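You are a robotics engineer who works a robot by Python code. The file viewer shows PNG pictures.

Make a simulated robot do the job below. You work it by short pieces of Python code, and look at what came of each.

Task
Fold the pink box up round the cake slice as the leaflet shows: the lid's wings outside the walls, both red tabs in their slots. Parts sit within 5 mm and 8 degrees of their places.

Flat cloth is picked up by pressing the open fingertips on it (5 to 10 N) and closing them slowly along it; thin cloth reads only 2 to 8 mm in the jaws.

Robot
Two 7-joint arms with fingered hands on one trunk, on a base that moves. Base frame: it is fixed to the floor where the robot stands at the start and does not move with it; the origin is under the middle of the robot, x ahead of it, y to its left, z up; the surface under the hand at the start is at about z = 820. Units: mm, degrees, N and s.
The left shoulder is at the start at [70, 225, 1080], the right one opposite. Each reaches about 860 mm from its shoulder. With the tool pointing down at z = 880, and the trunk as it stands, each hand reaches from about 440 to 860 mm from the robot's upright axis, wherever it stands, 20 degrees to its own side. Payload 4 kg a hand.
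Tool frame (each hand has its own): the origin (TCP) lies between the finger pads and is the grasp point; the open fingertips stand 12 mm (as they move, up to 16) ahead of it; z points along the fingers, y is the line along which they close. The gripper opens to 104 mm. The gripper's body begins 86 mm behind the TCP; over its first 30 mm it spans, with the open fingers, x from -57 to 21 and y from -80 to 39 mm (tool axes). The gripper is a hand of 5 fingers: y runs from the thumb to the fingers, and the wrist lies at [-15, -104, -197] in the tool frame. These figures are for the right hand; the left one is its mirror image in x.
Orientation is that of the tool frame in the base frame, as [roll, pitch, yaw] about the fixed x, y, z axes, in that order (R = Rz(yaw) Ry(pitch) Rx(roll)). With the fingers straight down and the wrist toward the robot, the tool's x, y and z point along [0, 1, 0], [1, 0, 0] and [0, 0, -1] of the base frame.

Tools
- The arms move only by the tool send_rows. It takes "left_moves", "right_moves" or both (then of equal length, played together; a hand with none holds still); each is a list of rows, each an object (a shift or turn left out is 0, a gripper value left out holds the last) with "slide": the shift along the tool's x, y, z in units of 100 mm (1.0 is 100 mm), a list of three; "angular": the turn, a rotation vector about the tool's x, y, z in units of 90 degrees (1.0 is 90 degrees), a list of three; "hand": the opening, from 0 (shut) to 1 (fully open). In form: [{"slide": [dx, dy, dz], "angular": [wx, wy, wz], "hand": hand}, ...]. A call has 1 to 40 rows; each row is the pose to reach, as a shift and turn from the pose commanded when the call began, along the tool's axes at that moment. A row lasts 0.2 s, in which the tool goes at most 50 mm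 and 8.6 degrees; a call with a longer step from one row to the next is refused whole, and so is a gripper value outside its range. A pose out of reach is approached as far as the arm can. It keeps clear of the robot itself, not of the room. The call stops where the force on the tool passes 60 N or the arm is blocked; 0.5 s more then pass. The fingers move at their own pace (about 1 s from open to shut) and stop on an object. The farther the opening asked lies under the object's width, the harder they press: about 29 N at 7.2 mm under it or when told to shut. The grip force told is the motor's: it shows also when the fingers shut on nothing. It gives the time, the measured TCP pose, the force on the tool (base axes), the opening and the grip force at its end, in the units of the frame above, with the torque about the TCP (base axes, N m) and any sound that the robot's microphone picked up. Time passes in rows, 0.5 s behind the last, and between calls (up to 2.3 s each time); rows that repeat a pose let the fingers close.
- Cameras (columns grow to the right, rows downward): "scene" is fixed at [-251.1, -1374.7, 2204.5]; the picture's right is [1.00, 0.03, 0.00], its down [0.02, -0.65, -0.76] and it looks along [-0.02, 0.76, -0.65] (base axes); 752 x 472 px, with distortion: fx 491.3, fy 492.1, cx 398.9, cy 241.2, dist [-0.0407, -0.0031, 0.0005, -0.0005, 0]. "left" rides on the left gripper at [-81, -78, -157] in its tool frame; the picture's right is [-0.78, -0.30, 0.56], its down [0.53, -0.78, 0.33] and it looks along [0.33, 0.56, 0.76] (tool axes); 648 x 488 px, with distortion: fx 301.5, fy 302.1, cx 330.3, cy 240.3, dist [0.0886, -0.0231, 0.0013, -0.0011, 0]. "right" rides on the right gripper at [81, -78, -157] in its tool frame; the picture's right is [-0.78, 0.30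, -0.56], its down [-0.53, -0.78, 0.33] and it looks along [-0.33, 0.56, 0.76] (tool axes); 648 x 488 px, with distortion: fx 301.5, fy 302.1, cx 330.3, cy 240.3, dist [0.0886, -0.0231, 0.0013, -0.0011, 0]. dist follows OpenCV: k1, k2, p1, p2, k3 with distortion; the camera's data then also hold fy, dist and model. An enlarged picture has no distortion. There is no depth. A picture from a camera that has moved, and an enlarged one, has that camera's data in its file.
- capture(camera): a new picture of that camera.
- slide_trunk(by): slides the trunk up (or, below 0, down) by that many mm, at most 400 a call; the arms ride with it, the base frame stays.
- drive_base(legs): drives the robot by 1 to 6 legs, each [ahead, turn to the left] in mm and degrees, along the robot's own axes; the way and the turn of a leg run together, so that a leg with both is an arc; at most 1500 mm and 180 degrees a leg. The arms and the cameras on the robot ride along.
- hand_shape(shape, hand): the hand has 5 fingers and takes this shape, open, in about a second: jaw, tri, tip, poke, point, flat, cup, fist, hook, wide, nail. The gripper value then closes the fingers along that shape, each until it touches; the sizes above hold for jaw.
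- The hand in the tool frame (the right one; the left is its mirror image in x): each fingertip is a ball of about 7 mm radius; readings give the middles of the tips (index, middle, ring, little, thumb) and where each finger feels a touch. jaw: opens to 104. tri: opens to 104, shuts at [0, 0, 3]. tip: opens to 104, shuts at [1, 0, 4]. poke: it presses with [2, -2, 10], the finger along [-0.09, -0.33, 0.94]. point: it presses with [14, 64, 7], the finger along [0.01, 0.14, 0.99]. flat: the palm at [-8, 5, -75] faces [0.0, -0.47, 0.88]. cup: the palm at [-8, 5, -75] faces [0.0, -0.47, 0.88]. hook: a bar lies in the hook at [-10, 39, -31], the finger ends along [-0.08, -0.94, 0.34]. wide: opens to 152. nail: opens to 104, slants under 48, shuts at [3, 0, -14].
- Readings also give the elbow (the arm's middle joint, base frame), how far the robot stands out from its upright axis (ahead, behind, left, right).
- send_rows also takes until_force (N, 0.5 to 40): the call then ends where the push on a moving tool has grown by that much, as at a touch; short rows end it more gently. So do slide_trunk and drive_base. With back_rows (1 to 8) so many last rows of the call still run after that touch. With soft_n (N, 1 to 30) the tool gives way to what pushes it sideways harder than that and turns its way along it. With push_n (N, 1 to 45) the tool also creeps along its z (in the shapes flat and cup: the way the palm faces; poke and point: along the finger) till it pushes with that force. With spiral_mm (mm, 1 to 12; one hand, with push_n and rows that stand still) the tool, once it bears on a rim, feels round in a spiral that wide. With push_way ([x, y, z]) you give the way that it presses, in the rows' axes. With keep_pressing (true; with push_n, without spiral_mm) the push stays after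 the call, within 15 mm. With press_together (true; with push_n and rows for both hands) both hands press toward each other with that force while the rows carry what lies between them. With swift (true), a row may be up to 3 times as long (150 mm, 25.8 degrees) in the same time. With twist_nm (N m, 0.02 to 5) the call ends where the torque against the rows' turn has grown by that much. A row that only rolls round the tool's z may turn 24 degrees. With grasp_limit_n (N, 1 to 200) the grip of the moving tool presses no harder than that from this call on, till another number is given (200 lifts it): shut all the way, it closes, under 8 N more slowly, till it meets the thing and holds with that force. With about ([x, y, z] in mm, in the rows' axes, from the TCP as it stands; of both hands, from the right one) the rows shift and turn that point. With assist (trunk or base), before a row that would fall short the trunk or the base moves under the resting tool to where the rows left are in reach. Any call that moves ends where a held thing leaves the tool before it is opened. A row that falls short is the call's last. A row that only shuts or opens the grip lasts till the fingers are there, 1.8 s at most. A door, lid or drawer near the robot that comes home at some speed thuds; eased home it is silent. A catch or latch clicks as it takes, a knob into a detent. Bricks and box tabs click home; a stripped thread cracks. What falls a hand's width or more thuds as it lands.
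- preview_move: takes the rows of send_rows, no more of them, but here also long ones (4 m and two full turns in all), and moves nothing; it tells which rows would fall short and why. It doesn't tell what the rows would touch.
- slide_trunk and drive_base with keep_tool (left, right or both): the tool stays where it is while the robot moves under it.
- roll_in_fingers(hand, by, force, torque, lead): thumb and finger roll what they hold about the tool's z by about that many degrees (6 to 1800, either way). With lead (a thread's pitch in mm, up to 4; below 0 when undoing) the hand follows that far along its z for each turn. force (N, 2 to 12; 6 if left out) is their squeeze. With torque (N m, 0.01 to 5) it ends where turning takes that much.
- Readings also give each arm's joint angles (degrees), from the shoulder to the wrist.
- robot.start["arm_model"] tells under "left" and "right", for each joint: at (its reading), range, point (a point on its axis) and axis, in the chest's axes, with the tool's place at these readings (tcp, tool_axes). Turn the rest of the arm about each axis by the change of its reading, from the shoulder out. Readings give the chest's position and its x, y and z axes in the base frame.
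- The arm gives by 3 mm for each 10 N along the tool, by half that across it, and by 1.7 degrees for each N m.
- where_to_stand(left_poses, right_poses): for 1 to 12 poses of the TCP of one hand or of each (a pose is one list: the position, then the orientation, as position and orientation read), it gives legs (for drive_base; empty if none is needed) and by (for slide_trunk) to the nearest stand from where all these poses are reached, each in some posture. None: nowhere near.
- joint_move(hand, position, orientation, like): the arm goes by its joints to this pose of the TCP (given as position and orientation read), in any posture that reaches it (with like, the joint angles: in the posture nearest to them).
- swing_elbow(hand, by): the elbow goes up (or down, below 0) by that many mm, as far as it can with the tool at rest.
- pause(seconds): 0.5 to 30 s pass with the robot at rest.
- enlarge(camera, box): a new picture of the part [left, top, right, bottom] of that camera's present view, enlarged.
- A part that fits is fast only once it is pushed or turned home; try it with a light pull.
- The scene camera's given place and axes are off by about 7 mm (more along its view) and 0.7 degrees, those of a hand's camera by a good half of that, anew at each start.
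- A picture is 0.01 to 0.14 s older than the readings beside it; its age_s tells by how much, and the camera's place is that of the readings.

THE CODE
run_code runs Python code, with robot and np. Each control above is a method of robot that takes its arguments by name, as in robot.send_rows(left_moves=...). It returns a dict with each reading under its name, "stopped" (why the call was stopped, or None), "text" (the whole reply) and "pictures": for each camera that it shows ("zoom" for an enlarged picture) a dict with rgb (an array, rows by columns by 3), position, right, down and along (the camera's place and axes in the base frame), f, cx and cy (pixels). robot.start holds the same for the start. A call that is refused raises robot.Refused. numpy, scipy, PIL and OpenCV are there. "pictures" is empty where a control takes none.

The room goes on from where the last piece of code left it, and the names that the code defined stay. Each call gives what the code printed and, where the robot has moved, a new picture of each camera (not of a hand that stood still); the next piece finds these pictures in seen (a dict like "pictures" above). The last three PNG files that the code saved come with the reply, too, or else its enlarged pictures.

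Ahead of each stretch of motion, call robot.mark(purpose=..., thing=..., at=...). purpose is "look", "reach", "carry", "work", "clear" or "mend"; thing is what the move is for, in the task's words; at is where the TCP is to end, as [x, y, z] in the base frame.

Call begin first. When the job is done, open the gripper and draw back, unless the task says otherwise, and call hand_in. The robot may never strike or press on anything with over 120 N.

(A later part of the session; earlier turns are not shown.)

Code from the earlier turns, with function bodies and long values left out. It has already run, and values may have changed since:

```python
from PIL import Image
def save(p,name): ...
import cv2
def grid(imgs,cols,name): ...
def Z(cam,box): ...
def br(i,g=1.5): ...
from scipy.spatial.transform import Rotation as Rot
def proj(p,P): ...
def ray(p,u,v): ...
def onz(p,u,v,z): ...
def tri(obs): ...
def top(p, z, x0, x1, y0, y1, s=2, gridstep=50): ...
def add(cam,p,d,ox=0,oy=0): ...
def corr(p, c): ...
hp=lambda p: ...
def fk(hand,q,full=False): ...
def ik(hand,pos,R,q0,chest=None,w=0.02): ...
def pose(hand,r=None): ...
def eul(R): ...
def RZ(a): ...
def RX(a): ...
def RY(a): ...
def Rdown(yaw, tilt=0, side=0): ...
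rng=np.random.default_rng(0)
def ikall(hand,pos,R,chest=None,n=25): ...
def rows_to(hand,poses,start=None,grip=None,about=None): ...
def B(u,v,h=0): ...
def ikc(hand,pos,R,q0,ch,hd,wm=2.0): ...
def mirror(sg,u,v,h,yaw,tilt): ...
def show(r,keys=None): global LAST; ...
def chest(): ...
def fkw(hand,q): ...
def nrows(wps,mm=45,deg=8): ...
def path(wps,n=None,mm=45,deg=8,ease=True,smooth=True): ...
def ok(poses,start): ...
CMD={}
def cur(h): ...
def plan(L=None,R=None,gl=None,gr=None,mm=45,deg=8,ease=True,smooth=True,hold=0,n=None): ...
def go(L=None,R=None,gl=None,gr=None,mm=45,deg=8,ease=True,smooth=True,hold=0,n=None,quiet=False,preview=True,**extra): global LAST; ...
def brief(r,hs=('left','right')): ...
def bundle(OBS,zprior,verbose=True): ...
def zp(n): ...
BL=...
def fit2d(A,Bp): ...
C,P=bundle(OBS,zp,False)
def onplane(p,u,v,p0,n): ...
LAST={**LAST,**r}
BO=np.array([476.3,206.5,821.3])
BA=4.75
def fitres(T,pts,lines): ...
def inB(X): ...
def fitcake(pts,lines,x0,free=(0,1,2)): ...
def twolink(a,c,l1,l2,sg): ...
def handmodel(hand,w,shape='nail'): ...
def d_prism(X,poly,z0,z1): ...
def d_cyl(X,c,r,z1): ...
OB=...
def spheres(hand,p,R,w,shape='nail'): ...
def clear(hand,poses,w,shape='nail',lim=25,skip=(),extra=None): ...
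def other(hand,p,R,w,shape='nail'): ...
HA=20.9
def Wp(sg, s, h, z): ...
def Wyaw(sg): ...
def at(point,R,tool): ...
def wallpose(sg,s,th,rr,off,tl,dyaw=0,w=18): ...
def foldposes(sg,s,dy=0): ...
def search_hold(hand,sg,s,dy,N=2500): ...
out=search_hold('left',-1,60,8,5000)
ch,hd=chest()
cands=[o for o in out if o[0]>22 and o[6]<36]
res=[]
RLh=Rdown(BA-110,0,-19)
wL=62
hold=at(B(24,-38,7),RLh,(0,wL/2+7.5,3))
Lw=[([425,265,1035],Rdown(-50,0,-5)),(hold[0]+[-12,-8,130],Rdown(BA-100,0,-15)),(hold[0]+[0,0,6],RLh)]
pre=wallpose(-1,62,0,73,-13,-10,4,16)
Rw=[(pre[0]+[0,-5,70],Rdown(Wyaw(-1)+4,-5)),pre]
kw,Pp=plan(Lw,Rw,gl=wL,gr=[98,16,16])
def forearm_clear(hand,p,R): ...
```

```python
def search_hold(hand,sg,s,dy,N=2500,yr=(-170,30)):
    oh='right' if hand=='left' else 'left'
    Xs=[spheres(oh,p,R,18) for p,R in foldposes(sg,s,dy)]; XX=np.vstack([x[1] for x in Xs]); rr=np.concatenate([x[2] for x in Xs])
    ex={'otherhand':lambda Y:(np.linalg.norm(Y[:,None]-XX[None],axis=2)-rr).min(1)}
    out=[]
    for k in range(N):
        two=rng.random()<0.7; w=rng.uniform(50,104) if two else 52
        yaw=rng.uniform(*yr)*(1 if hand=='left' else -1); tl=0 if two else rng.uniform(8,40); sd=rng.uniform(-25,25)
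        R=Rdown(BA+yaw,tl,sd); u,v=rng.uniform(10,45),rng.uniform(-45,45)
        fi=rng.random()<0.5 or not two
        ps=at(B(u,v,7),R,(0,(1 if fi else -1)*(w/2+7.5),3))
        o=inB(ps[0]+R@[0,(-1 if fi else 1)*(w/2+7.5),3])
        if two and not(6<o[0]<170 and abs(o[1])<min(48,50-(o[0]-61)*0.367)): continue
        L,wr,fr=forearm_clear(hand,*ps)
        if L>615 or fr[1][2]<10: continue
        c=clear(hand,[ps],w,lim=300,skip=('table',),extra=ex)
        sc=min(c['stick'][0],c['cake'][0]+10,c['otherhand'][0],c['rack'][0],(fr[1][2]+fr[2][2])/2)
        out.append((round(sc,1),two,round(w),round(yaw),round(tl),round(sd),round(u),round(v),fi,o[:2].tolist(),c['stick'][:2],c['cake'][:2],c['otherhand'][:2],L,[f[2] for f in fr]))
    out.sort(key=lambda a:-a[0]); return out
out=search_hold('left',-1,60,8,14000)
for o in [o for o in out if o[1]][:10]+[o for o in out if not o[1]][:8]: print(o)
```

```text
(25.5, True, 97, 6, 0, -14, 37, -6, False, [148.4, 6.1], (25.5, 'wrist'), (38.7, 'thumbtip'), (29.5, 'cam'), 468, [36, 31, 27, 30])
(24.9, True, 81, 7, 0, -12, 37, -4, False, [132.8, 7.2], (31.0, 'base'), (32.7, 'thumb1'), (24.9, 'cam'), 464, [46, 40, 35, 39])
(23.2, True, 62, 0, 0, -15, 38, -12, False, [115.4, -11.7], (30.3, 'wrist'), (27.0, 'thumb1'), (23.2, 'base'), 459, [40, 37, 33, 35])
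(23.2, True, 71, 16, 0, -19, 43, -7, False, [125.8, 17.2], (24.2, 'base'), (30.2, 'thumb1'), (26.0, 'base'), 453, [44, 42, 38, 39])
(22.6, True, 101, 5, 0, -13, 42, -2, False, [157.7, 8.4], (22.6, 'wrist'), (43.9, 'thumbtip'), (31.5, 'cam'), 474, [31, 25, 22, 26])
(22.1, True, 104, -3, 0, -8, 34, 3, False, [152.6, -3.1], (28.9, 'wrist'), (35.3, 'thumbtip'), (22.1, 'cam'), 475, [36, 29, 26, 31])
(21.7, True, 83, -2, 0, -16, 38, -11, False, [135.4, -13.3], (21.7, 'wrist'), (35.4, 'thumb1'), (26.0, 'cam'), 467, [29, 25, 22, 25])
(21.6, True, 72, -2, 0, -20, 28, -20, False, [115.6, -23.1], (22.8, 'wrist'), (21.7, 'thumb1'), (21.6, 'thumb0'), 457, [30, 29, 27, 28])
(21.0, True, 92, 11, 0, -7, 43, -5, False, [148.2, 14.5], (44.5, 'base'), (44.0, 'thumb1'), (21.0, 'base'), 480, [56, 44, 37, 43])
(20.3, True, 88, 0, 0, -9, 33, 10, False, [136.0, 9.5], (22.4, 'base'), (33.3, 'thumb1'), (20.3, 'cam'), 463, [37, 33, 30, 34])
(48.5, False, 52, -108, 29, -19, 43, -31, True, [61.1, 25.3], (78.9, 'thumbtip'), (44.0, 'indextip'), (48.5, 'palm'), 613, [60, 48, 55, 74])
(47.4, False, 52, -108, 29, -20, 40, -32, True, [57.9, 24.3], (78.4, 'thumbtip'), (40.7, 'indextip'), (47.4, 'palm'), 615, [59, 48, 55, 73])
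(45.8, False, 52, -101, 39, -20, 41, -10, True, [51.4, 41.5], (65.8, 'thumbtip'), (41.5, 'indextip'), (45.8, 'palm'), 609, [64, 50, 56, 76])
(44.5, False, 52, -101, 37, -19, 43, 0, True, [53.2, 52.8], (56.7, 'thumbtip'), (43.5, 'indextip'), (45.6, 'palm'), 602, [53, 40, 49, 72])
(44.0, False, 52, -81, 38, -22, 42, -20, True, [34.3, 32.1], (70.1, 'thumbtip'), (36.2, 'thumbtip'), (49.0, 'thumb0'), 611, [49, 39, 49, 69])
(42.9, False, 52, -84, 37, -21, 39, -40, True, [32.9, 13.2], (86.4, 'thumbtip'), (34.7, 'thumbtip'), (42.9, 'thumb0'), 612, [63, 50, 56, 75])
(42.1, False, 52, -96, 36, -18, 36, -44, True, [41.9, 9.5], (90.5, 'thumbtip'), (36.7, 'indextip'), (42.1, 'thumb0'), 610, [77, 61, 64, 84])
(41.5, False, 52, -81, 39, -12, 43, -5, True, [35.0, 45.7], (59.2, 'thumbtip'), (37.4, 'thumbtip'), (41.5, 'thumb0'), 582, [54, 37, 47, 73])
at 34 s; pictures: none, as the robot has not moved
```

```python
RLh=Rdown(BA+6,0,-11); wL=88; hold=at(B(34,-5,7),RLh,(0,-wL/2-7.5,3)); print(inB(hold[0]+RLh@[0,wL/2+7.5,3]),hold[0])
print(clear('left',[hold],wL,lim=60),forearm_clear('left',*hold)); print([clear('right',[p],18,lim=60,skip=tuple(OB),extra=other('left',*hold,wL)) for p in foldposes(-1,62,6)])
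Lw=[([400,330,1030],Rdown(-3,0,-3)),([440,250,1030],Rdown(5,0,-6)),(hold[0]+[-15,-3,110],Rdown(BA+6,0,-9)),(hold[0]+[0,0,6],RLh)]
pre=wallpose(-1,62,0,73,-13,-10,4,16)
Rw=[(pre[0]+[0,-5,70],Rdown(Wyaw(-1)+4,-5)),pre]
kw,Pp=plan(Lw,Rw,gl=wL,gr=[98,16,16])
c1=clear('left',Pp['left'],wL,lim=40); c2=clear('right',Pp['right'],[98,16,16],lim=40); print(len(Pp['left']),c1,c2)
d=[clear('right',[b],50,lim=500,extra=other('left',*a,wL))['otherhand'][0] for a,b in zip(Pp['left'],Pp['right'])]; print(d)
print([min(f[2] for f in forearm_clear('left',*a)[2]) for a in Pp['left']])
if c1.get('stick',(99,))[0]>15 and min(d)>15:
    robot.mark(purpose='reach',thing='right side wall of the pink box',at=pre[0].round(1).tolist())
    r=robot.hand_shape(shape='nail',hand='right'); LAST={**LAST,**r}
    r=go(Lw,Rw,gl=wL,gr=[98,16,16],hold=1)
```

```text
[136.4   5.8   7. ] [561.08669221 214.50102052 831.24488155]
{'table': (2.0, 'thumbtip', 0), 'stick': (33.7, 'base', 0), 'cake': (33.0, 'thumb1', 0), 'rack': (39.8, 'curl', 0)} (465, array([ 449.,  246., 1022.]), [(0, [182.0, 347.0, 901.0], 48), (30, [231.0, 446.0, 929.0], 41), (60, [287.0, 510.0, 1003.0], 36), (90, [337.0, 523.0, 1105.0], 40)])
[{}, {'otherhand': (55.1, 'palm', 0)}, {'otherhand': (52.2, 'palm', 0)}, {'otherhand': (34.8, 'palm', 0)}, {'otherhand': (24.7, 'curl', 0)}]
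13 {'cake': (34.0, 'thumbtip', 10), 'table': (8.0, 'thumbtip', 12), 'stick': (33.7, 'base', 12)} {'cake': (13.5, 'index2', 12), 'table': (8.0, 'thumbtip', 12), 'board': (17.1, 'thumb2', 12), 'cap': (37.8, 'thumb1', 12)}
[151.7, 146.4, 137.4, 124.2, 99.8, 86.6, 75.7, 69.8, 72.1, 73.5, 75.9, 80.1, 77.8]
[208, 199, 195, 190, 173, 158, 141, 120, 101, 87, 72, 55, 39]
time: 38.2 | left_position: [561.4, 213.9, 836.4] | left_orientation: [-180.0, 11.2, 100.5] | left_wrist_force: [0.0, 0.1, 0.8] | left_torque: [0.0, -0.02, -0.04] | left_grip_width: 87.9 | left_grip_force: 0.1 | left_fingertips: [[0.5, 51.8, 4.3], [9.2, -4.0, -46.6], [23.3, -6.8, -55.2], [36.4, -8.9, -61.1], [0.1, -51.4, 2.9]] | left_joint angles: [59.4, 21.0, -81.1, 95.0, 26.4, -73.1, 86.1] | right_position: [405.8, 116.4, 822.7] | right_orientation: [169.9, -0.2, 168.2] | right_wrist_force: [-0.2, 0.3, -0.3] | right_torque: [0.02, 0.01, -0.03] | right_grip_width: 16.0 | right_grip_force: 0.1 | right_fingertips: [[3.2, 15.2, -14.2], [-9.2, -3.5, -46.8], [-25.4, -7.6, -54.9], [-35.9, -8.2, -62.2], [1.9, -15.1, -15.2]] | right_joint angles: [48.9, 56.4, -80.8, 118.4, 71.0, -32.6, -17.1] | left joints allow a turn about the tool's z of: [60.0, -130.0] | right joints allow a turn about the tool's z of: [130.0, -150.0]
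at 38 s; pictures: scene, right, left
```

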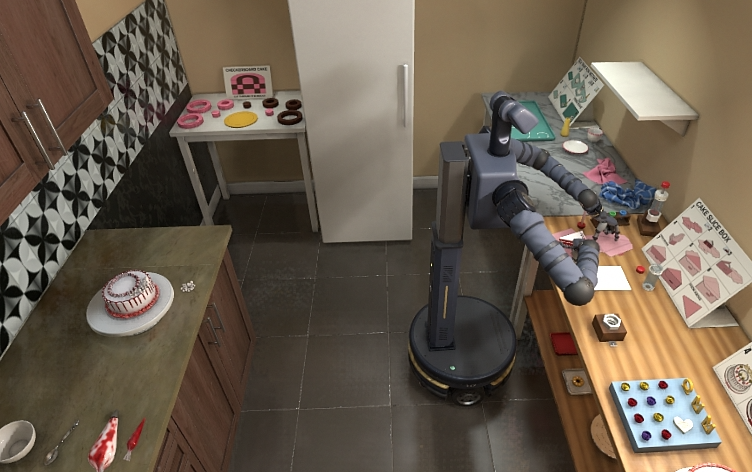

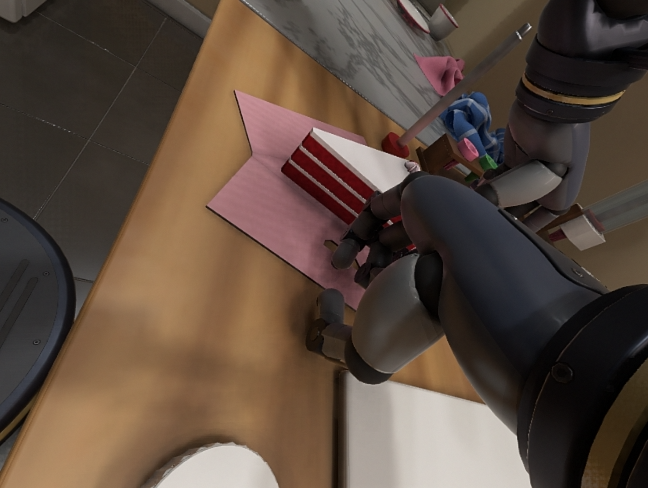

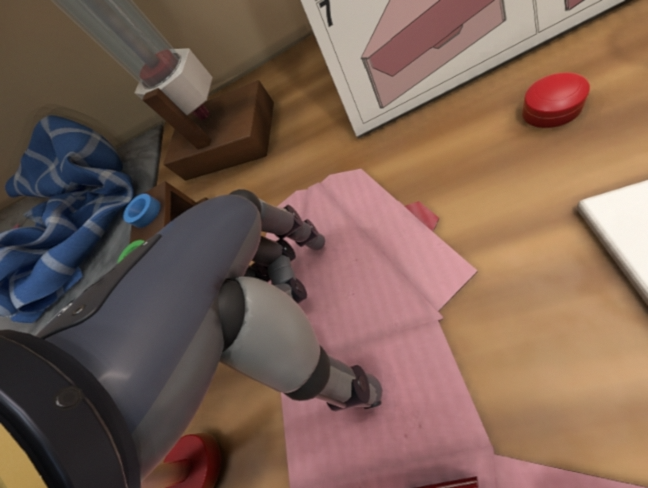

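```python
def way(h,d): return (cur(h)[1].T@np.array(d,float)).tolist()
p,R=cur('left')
robot.mark(purpose='work',thing='hold the pink box down',at=(p-[0,0,6]).round(1).tolist())
r=go(L=[(p-[0,0,4],R@RX(-1.0))],n=2,hold=3,preview=False,push_n=8,push_way=way('left',[0,0,-1]),keep_pressing=True)
p,R=cur('right')
robot.mark(purpose='reach',thing='right side wall of the pink box',at=(p-[0,0,7]).round(1).tolist())
r=go(R=[(p-[0,0,4],R)],n=2,hold=3,preview=False,push_n=3,push_way=way('right',[0,0,-1]))
def tips(h):
    p,R=pose(h); return [(p+R@np.array(t)).round(1) for t in LAST[h+'_fingertips']]
print(tips('left')[0],tips('left')[4],tips('right')[0],tips('right')[4])
z=Z('right',[280,220,400,370]); Image.fromarray(br(z['rgb'],1.8)).save('a.png')
```

```text
time: 39.7 | left_position: [563.0, 214.2, 831.8] | left_orientation: [179.8, 11.3, 100.9] | left_wrist_force: [0.5, 0.8, 6.6] | left_mean force: [1.18, 0.54, 8.7] | left_still pressing with: 8 | left_torque: [-0.05, 0.4, -0.03] | left_grip_width: 86.1 | left_grip_force: 0.0 | left_fingertips: [[0.5, 51.8, 4.3], [9.2, -4.0, -46.6], [23.3, -6.8, -55.2], [36.4, -8.9, -61.1], [0.4, -52.8, 2.2]] | left_touch: [-, -, -, -, [6.1, -59.2, 8.6]] | left_joint angles: [58.6, 20.7, -81.2, 94.3, 25.1, -72.6, 86.7] | left joints allow a turn about the tool's z of: [60.0, -130.0]
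time: 41.0 | right_position: [404.3, 115.6, 814.9] | right_orientation: [169.9, -0.2, 168.1] | right_wrist_force: [0.1, 0.0, 5.3] | right_mean force: [0.26, -0.43, 2.62] | right_torque: [-0.09, 0.02, -0.01] | right_grip_width: 16.0 | right_grip_force: 0.0 | right_fingertips: [[3.2, 15.2, -14.2], [-9.2, -3.5, -46.8], [-25.4, -7.6, -54.9], [-35.9, -8.2, -62.2], [3.0, -14.7, -16.2]] | right_touch: [-, -, -, -, [-0.7, -16.8, -8.1]] | right_joint angles: [48.2, 55.9, -81.1, 117.3, 70.6, -31.9, -17.8] | right joints allow a turn about the tool's z of: [130.0, -150.0]
[612.6 223.5 828.1] [511.2 203.9 829.7] [403.8 128.5 831.6] [397.8  99.3 828.3]
at 41 s; pictures: scene, right, left, a.png
```

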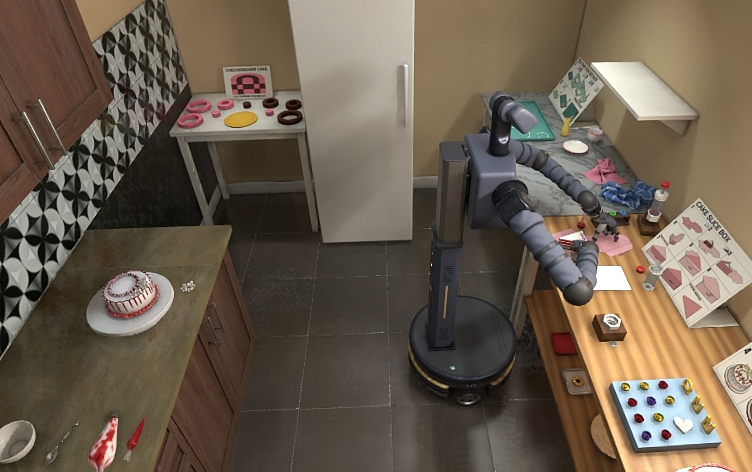

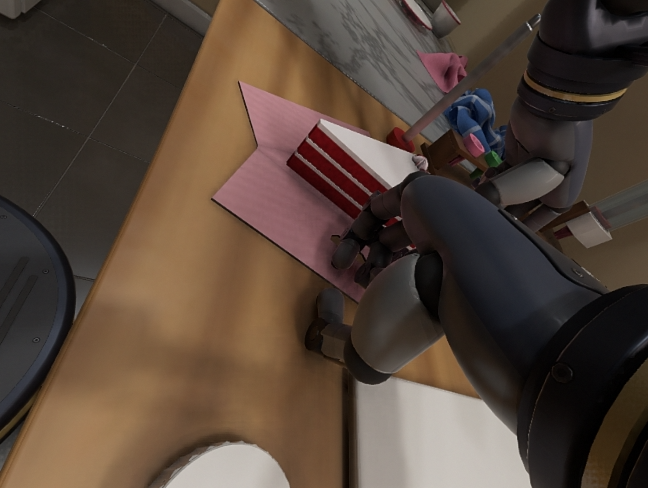

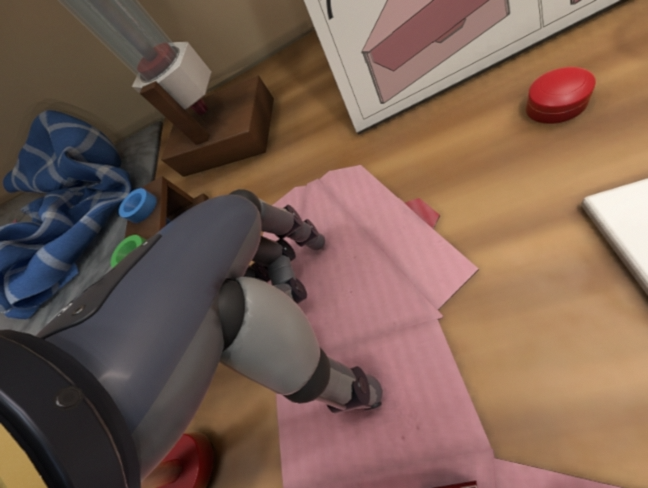

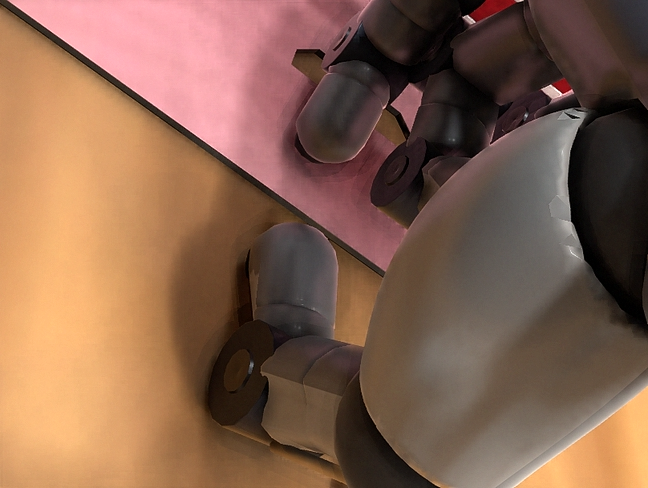

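```python
BO[2]=822.2; TZ=820.0
def inW(sg,X):
    b=RZ(-BA)@(np.array(X,float)-BO); c,sn=np.cos(np.radians(HA)),np.sin(np.radians(HA)); du,dv=b[0],sg*b[1]-54.7
    return np.array([-du*c-dv*sn,-du*sn+dv*c,b[2]]).round(1)
def rot_about(ps,pt,Rw): return (np.array(pt)+Rw@(ps[0]-np.array(pt)),Rw@ps[1])
def axang(ax,deg): ax=np.array(ax,float); return Rot.from_rotvec(ax/np.linalg.norm(ax)*np.radians(deg)).as_matrix()
p,R=pose('left'); CMD.pop('left',None)
robot.mark(purpose='work',thing='hold the pink box down',at=p.round(1).tolist())
ps=rot_about((p,R),tips('left')[4],axang(R[:,0],1.6))
r=go(L=[ps],n=2,hold=2,preview=False,push_n=8,push_way=way('left',[0,0,-1]),keep_pressing=True)
q=corr(z,C['right'])
print('edge',[inW(-1,onz(q,*uv,822.2)) for uv in((15,0),(200,139),(385,273))],'thumb',inW(-1,tips('right')[4]),'index',inW(-1,tips('right')[0]))
```

```text
time: 42.3 | left_position: [561.6, 214.0, 832.0] | left_orientation: [-179.7, 11.3, 100.5] | left_wrist_force: [-1.4, -0.1, 8.5] | left_mean force: [-1.09, 0.99, 8.49] | left_still pressing with: 8 | left_torque: [-0.03, 0.2, 0.03] | left_grip_width: 89.2 | left_grip_force: 0.0 | left_fingertips: [[0.5, 51.8, 4.3], [9.2, -4.0, -46.6], [23.3, -6.8, -55.2], [36.4, -8.9, -61.1], [-0.7, -51.6, 4.0]] | left_touch: [[3.4, 54.3, 9.0], -, -, -, [5.4, -56.8, 10.1]] | left_joint angles: [58.7, 20.9, -81.0, 94.1, 26.1, -72.2, 85.8] | left joints allow a turn about the tool's z of: [60.0, -120.0]
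edge [array([127.5,  57.1,   0. ]), array([86.8, 57.8,  0. ]), array([40.8, 57.7,  0. ])] thumb [65.3 75.5  5.8] index [68.3 44.  10. ]
at 42 s; pictures: scene
```

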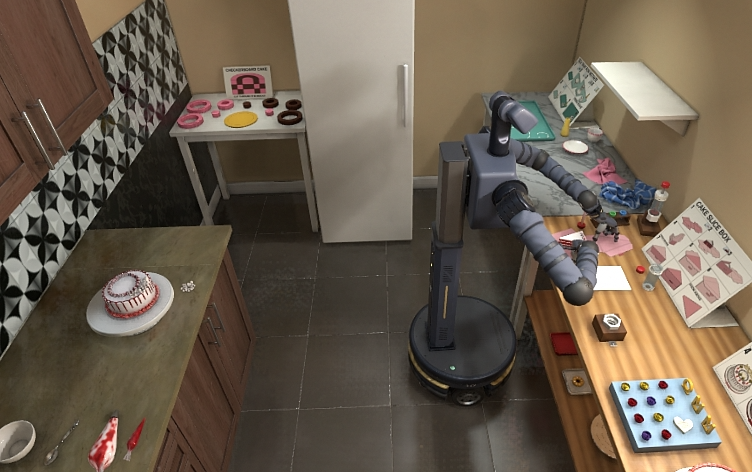

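```python
def Wn(sg): return RZ(Wyaw(sg))@np.array([1.,0,0])   # inward normal
p,R=pose('right'); CMD.pop('right',None)
ps=rot_about((p,R),tips('right')[4],axang(R[:,0],2.5))
tg=(ps[0]+14*Wn(-1),ps[1])
robot.mark(purpose='work',thing='right side wall of the pink box',at=tg[0].round(1).tolist())
r=go(R=[(ps[0]+7*Wn(-1),ps[1]),tg],n=7,hold=2,ease=False,preview=False,push_n=3,push_way=way('right',[0,0,-1]))
print('thumb',inW(-1,tips('right')[4]),'index',inW(-1,tips('right')[0]))
z=Z('right',[280,220,400,370]); Image.fromarray(br(z['rgb'],1.8)).save('a.png')
```

```text
time: 44.6 | right_position: [406.0, 126.3, 815.4] | right_orientation: [172.6, -0.1, 167.9] | right_wrist_force: [-1.7, -3.4, 2.7] | right_mean force: [-0.56, -3.42, 2.9] | right_torque: [0.01, 0.01, 0.02] | right_grip_width: 16.5 | right_grip_force: 0.1 | right_fingertips: [[3.2, 15.2, -14.2], [-9.2, -3.5, -46.8], [-25.4, -7.6, -54.9], [-35.9, -8.2, -62.2], [2.6, -16.9, -15.1]] | right_touch: [-, -, -, -, [-0.8, -15.2, -7.0]] | right_joint angles: [49.2, 52.6, -80.7, 117.0, 66.2, -36.6, -12.1] | right joints allow a turn about the tool's z of: [130.0, -130.0]
thumb [66.  64.3  6. ] index [68.8 32.5  9.2]
at 45 s; pictures: scene, right, a.png
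```

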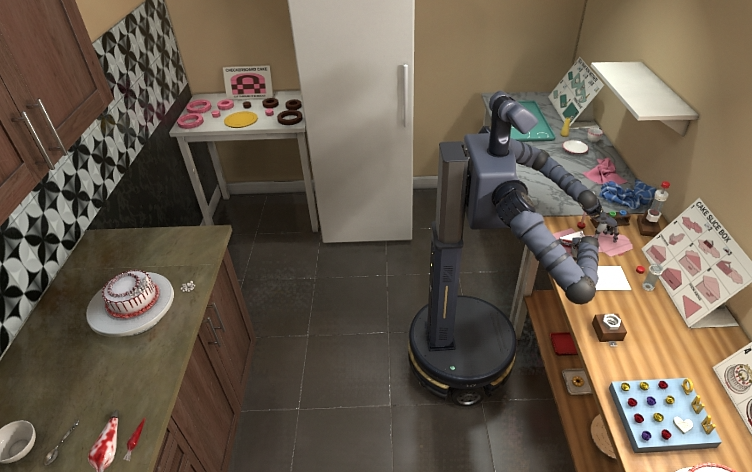

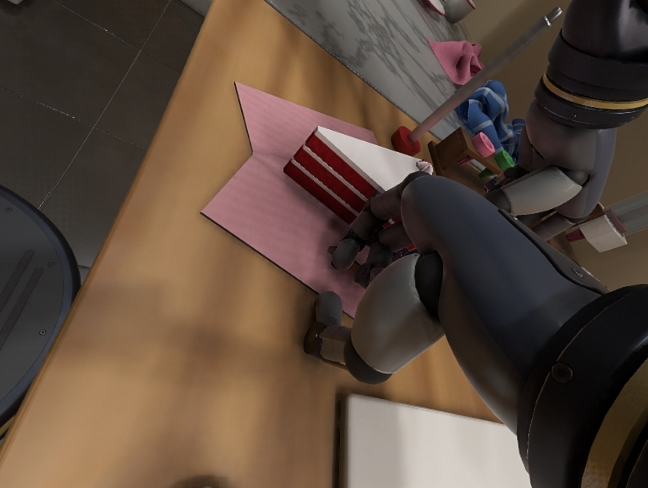

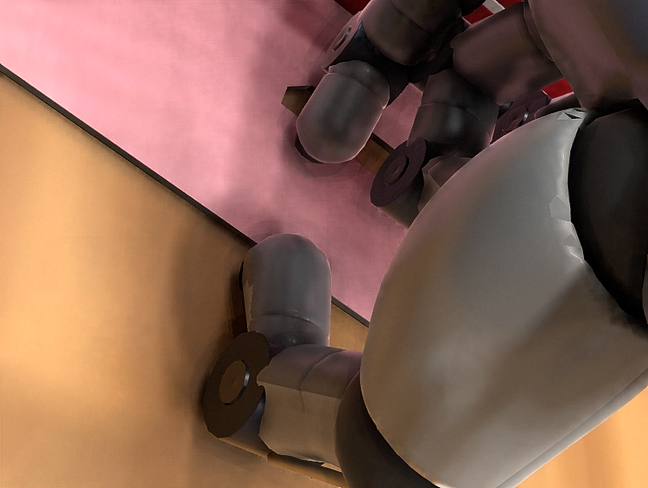

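```python
def edge_fit(z,cam,seedA,seedB,half=14,n=25):
    # pink-to-dark edge near the seed line: returns points on the card's top edge
    im=z['rgb'].astype(float); A=np.array(seedA,float); Bq=np.array(seedB,float); d=(Bq-A)/np.linalg.norm(Bq-A); nn=np.array([d[1],-d[0]])
    out=[]
    for t in np.linspace(0,1,n):
        c=A+t*(Bq-A); ks=np.arange(-half,half+.01,.5); pts=c+ks[:,None]*nn
        v=cv2.remap(im[:,:,2].astype(np.float32),pts[:,0:1].astype(np.float32),pts[:,1:2].astype(np.float32),cv2.INTER_LINEAR)[:,0]
        g=np.abs(np.gradient(v)); out.append(pts[g.argmax()])
    return np.array(out)
q=corr(z,C['right']); print([inW(-1,onz(q,*uv,822.2)) for uv in edge_fit(z,'right',(5,68),(235,230),n=4)])
p,R=pose('right'); CMD.pop('right',None)
r=go(R=[(p+4*Wn(-1),R)],n=3,hold=2,ease=False,preview=False,push_n=3,push_way=way('right',[0,0,-1]))
print('thumb',inW(-1,tips('right')[4]),'index',inW(-1,tips('right')[0]),r['left_mean force'] if 'left_mean force' in r else r['left_wrist_force'])
z=Z('right',[280,220,400,370]); z2=Z('right',[190,70,350,270]); grid([br(z['rgb'],1.8),br(z2['rgb'],1.8)],2,'a.png')
q=corr(z,C['right']); print([inW(-1,onz(q,*uv,822.2)) for uv in edge_fit(z,'right',(5,78),(215,228),half=25,n=4)])
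```

```text
[array([124.1,  56.2,   0. ]), array([108.7,  56.1,   0. ]), array([92.4, 56.1,  0. ]), array([75.2, 56. ,  0. ])]
time: 46.1 | right_position: [407.8, 130.6, 814.4] | right_orientation: [172.5, -0.1, 167.9] | right_wrist_force: [-3.8, -5.0, 2.8] | right_mean force: [-2.78, -4.37, 3.05] | right_torque: [-0.02, 0.02, -0.05] | right_grip_width: 16.4 | right_grip_force: 0.1 | right_fingertips: [[3.2, 15.2, -14.2], [-9.2, -3.5, -46.8], [-25.4, -7.6, -54.9], [-35.9, -8.2, -62.2], [3.0, -16.5, -14.9]] | right_touch: [-, -, -, -, [-1.4, -13.7, -7.4]] | right_joint angles: [49.2, 52.0, -80.6, 116.7, 65.8, -36.7, -11.7] | right joints allow a turn about the tool's z of: [130.0, -130.0]
thumb [65.8 59.3  4.8] index [68.3 27.9  8.3] [0.75, 1.4, 7.25]
[array([123. ,  50.9,   0. ]), array([108.8,  51.1,   0. ]), array([93.8, 51.3,  0. ]), array([78.1, 51.4,  0. ])]
at 46 s; pictures: scene, right, a.png
```

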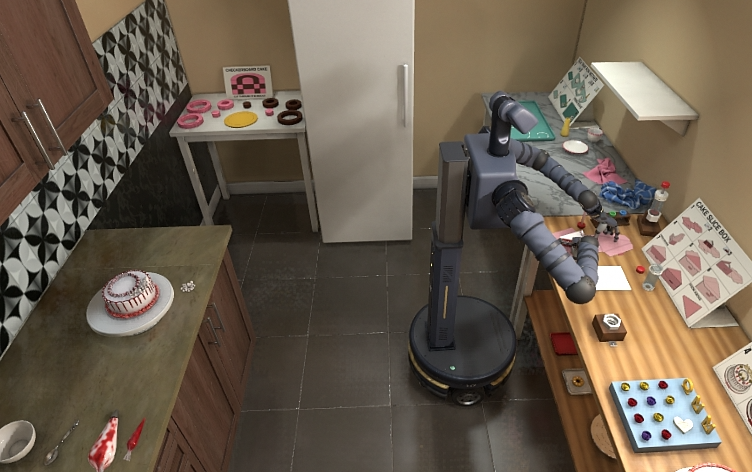

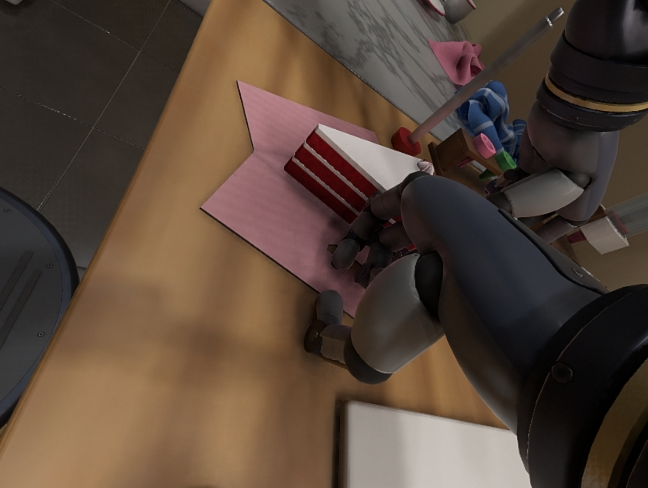

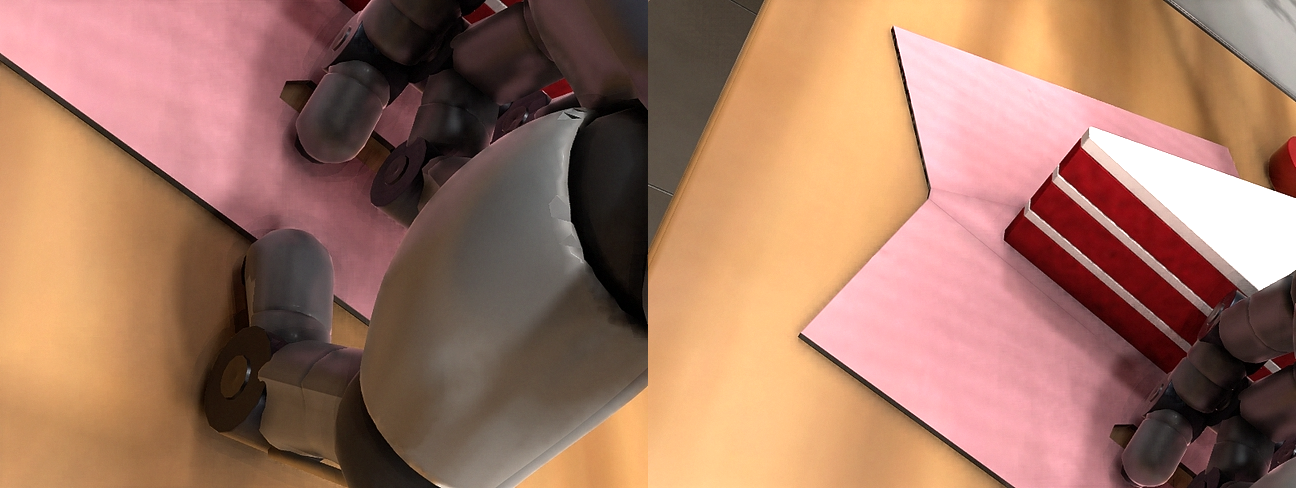

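```python
zl=Z('left',[270,150,520,488]); Image.fromarray(br(zl['rgb'],1.2)).save('a.png')
q=corr(z2,C['right'])
for k,uv in dict(LWfo=(893,27),RWfo=(801,333),LWbo=(1229,148)).items(): print(k,inB(onz(q,uv[0]-648,uv[1],822.2)),BL[k])
zs=Z('scene',[590,215,650,262]); Image.fromarray(br(zs['rgb'],1.2)).save('b.png')
```

```text
LWfo [-156.3   64.     0. ] (-160.6, 56.6)
RWfo [-158.7  -48.4    0. ] (-160.6, -56.6)
LWbo [-17.4 113.    0. ] (-22.8, 108.2)
at 46 s; pictures: a.png, b.png
```

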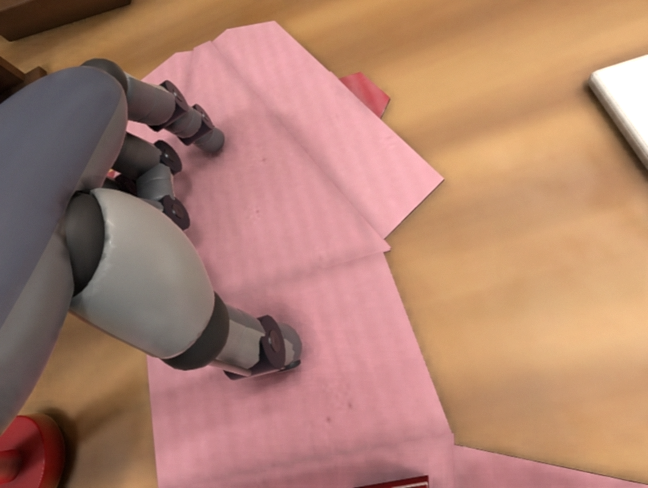

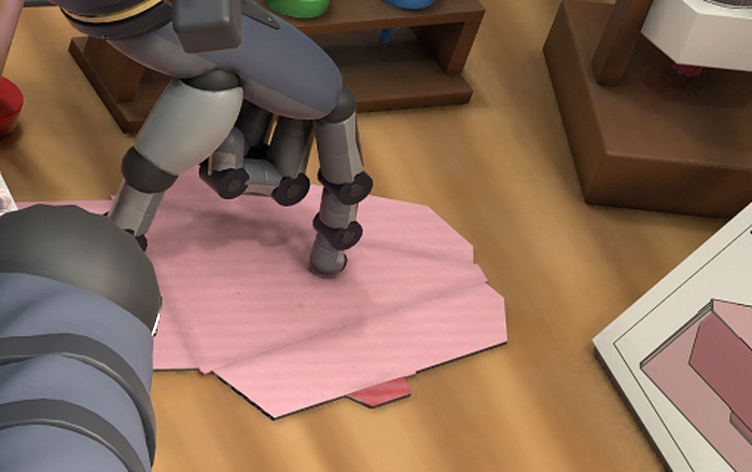

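```python
def refit(obs,apply=True):
    global BO,BA
    A=[];Bp=[]
    for z_,cam,d,ox,oy in obs:
        q=corr(z_,C[cam])
        for k,uv in d.items(): A.append(BL[k]); Bp.append(onz(q,uv[0]-ox,uv[1]-oy,822.2)[:2])
    t,a,res=fit2d(A,Bp); print('blank',t.round(1),round(a,2),res.round(1).tolist())
    if apply: BO=np.r_[t,822.2]; BA=a
refit([(z2,'right',dict(LWfo=(893,27),RWfo=(801,333),LWbo=(1229,148)),648,0),(zl,'left',dict(RGfo=(274,21),RGbo=(443,179),LidR=(389,249),RWbh=(455,443),RT2=(390,98)),0,0),
       (zs,'scene',dict(RGfo=(507,342),RGbo=(273,417),LidR=(202,373),LGfo=(426,206)),0,0)])
print('thumb',inW(-1,tips('right')[4]))
def hinge(sg): return Wp(sg,0,0,-1), (Wp(sg,100,0,0)-Wp(sg,0,0,0))/100
def arc_offsets(sg,r0,th0,ths,dr):
    # shifts of a point on the wall at radius r0 as the wall goes th0 -> th, radius shrinking by dr
    out=[]
    for th,d in zip(ths,dr):
        a,b=np.radians(th),np.radians(th0)
        out.append(-Wn(sg)*((r0-d)*np.cos(a)-r0*np.cos(b))+np.array([0,0,1])*((r0-d)*np.sin(a)-r0*np.sin(b)))
    return out
p,R=pose('right'); CMD.pop('right',None)
offs=arc_offsets(-1,58,0,[3,6,10,14,18],[0,0,0.2,0.4,0.6])
robot.mark(purpose='work',thing='right side wall of the pink box',at=(p+offs[-1]).round(1).tolist())
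r=go(R=[(p+o,R) for o in offs],n=6,hold=3,ease=False,preview=False)
print('thumb',inW(-1,tips('right')[4]),'index',inW(-1,tips('right')[0]))
z=Z('right',[280,220,400,370]); z2=Z('right',[150,70,350,320]); grid([br(z['rgb'],1.8),br(z2['rgb'],1.8)],2,'a.png')
```

```text
blank [476.5 210.2] 3.09 [[-2.2, 0.7], [-3.0, -0.1], [-1.7, -0.7], [1.7, -1.0], [0.9, -0.4], [1.1, -0.2], [0.2, 0.6], [1.0, -0.7], [0.6, 0.0], [-0.4, -0.0], [-0.1, 1.6], [1.7, 0.1]]
thumb [61.7 64.2  4.8]
time: 48.1 | right_position: [407.9, 136.5, 832.3] | right_orientation: [172.4, -0.1, 167.9] | right_wrist_force: [-0.1, 0.0, -1.2] | right_mean force: [0.05, 0.12, -0.13] | right_torque: [0.02, -0.01, 0.03] | right_grip_width: 15.5 | right_grip_force: 0.0 | right_fingertips: [[3.2, 15.2, -14.2], [-9.2, -3.5, -46.8], [-25.4, -7.6, -54.9], [-35.9, -8.2, -62.2], [3.0, -16.5, -14.9]] | right_joint angles: [50.6, 51.9, -79.5, 118.4, 66.1, -38.8, -10.0] | right joints allow a turn about the tool's z of: [110.0, -130.0]
thumb [63.5 58.6 22.7] index [66.7 27.2 26.2]
at 48 s; pictures: scene, right, left, a.png
```

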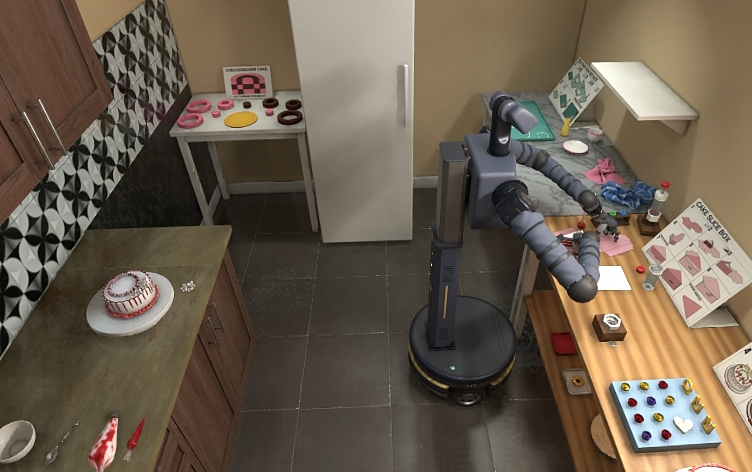

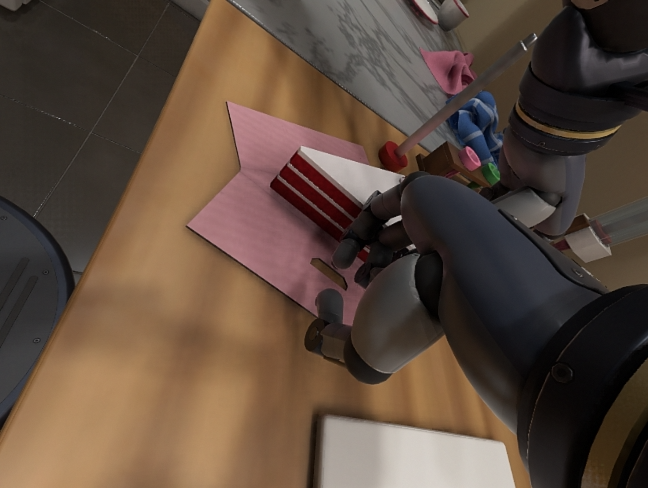

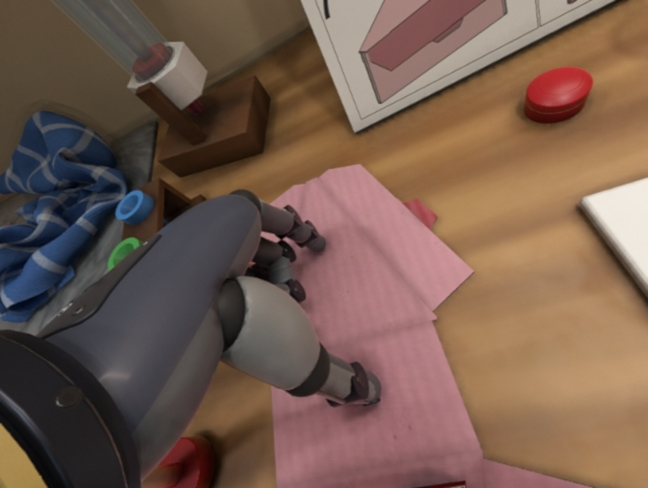

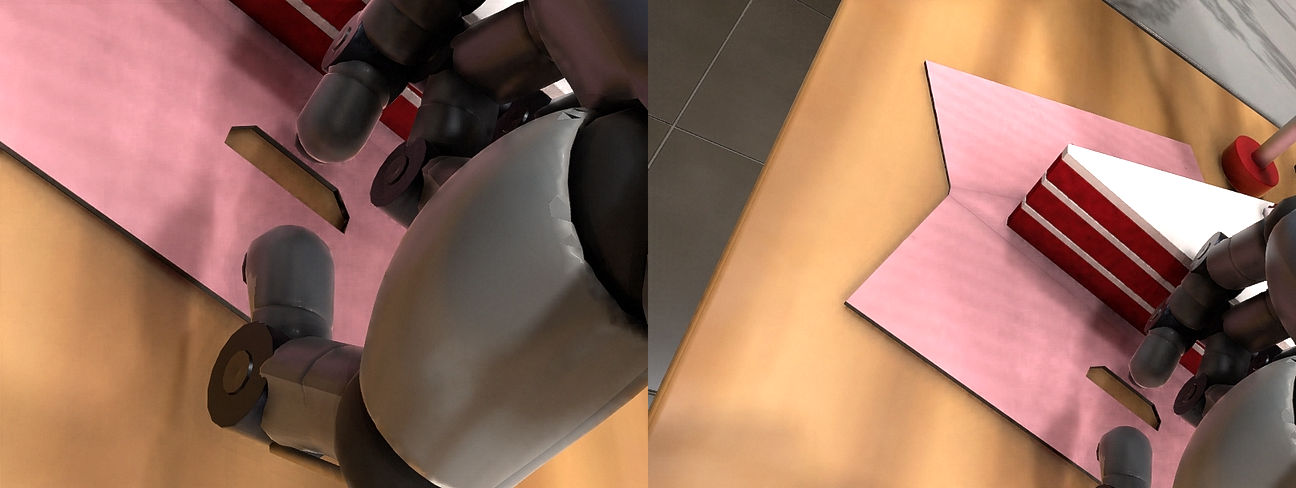

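```python
zl=Z('left',[270,150,520,488]); zs=Z('scene',[590,215,650,262]); zs0=Z('scene',[535,215,585,262])
grid([br(zl['rgb'],1.2),br(zs['rgb'],1.2),br(zs0['rgb'],1.2),br(Z('left',[320,350,400,425])['rgb'],2.0)],2,'a.png')
grid([br(Z('right',[305,280,355,330])['rgb'],2.5),br(Z('right',[320,230,370,280])['rgb'],2.5),br(Z('scene',[610,222,628,238])['rgb'],1.6),br(Z('left',[290,215,335,260])['rgb'],2.0)],2,'b.png')
```

```text
at 48 s; pictures: a.png, b.png
```

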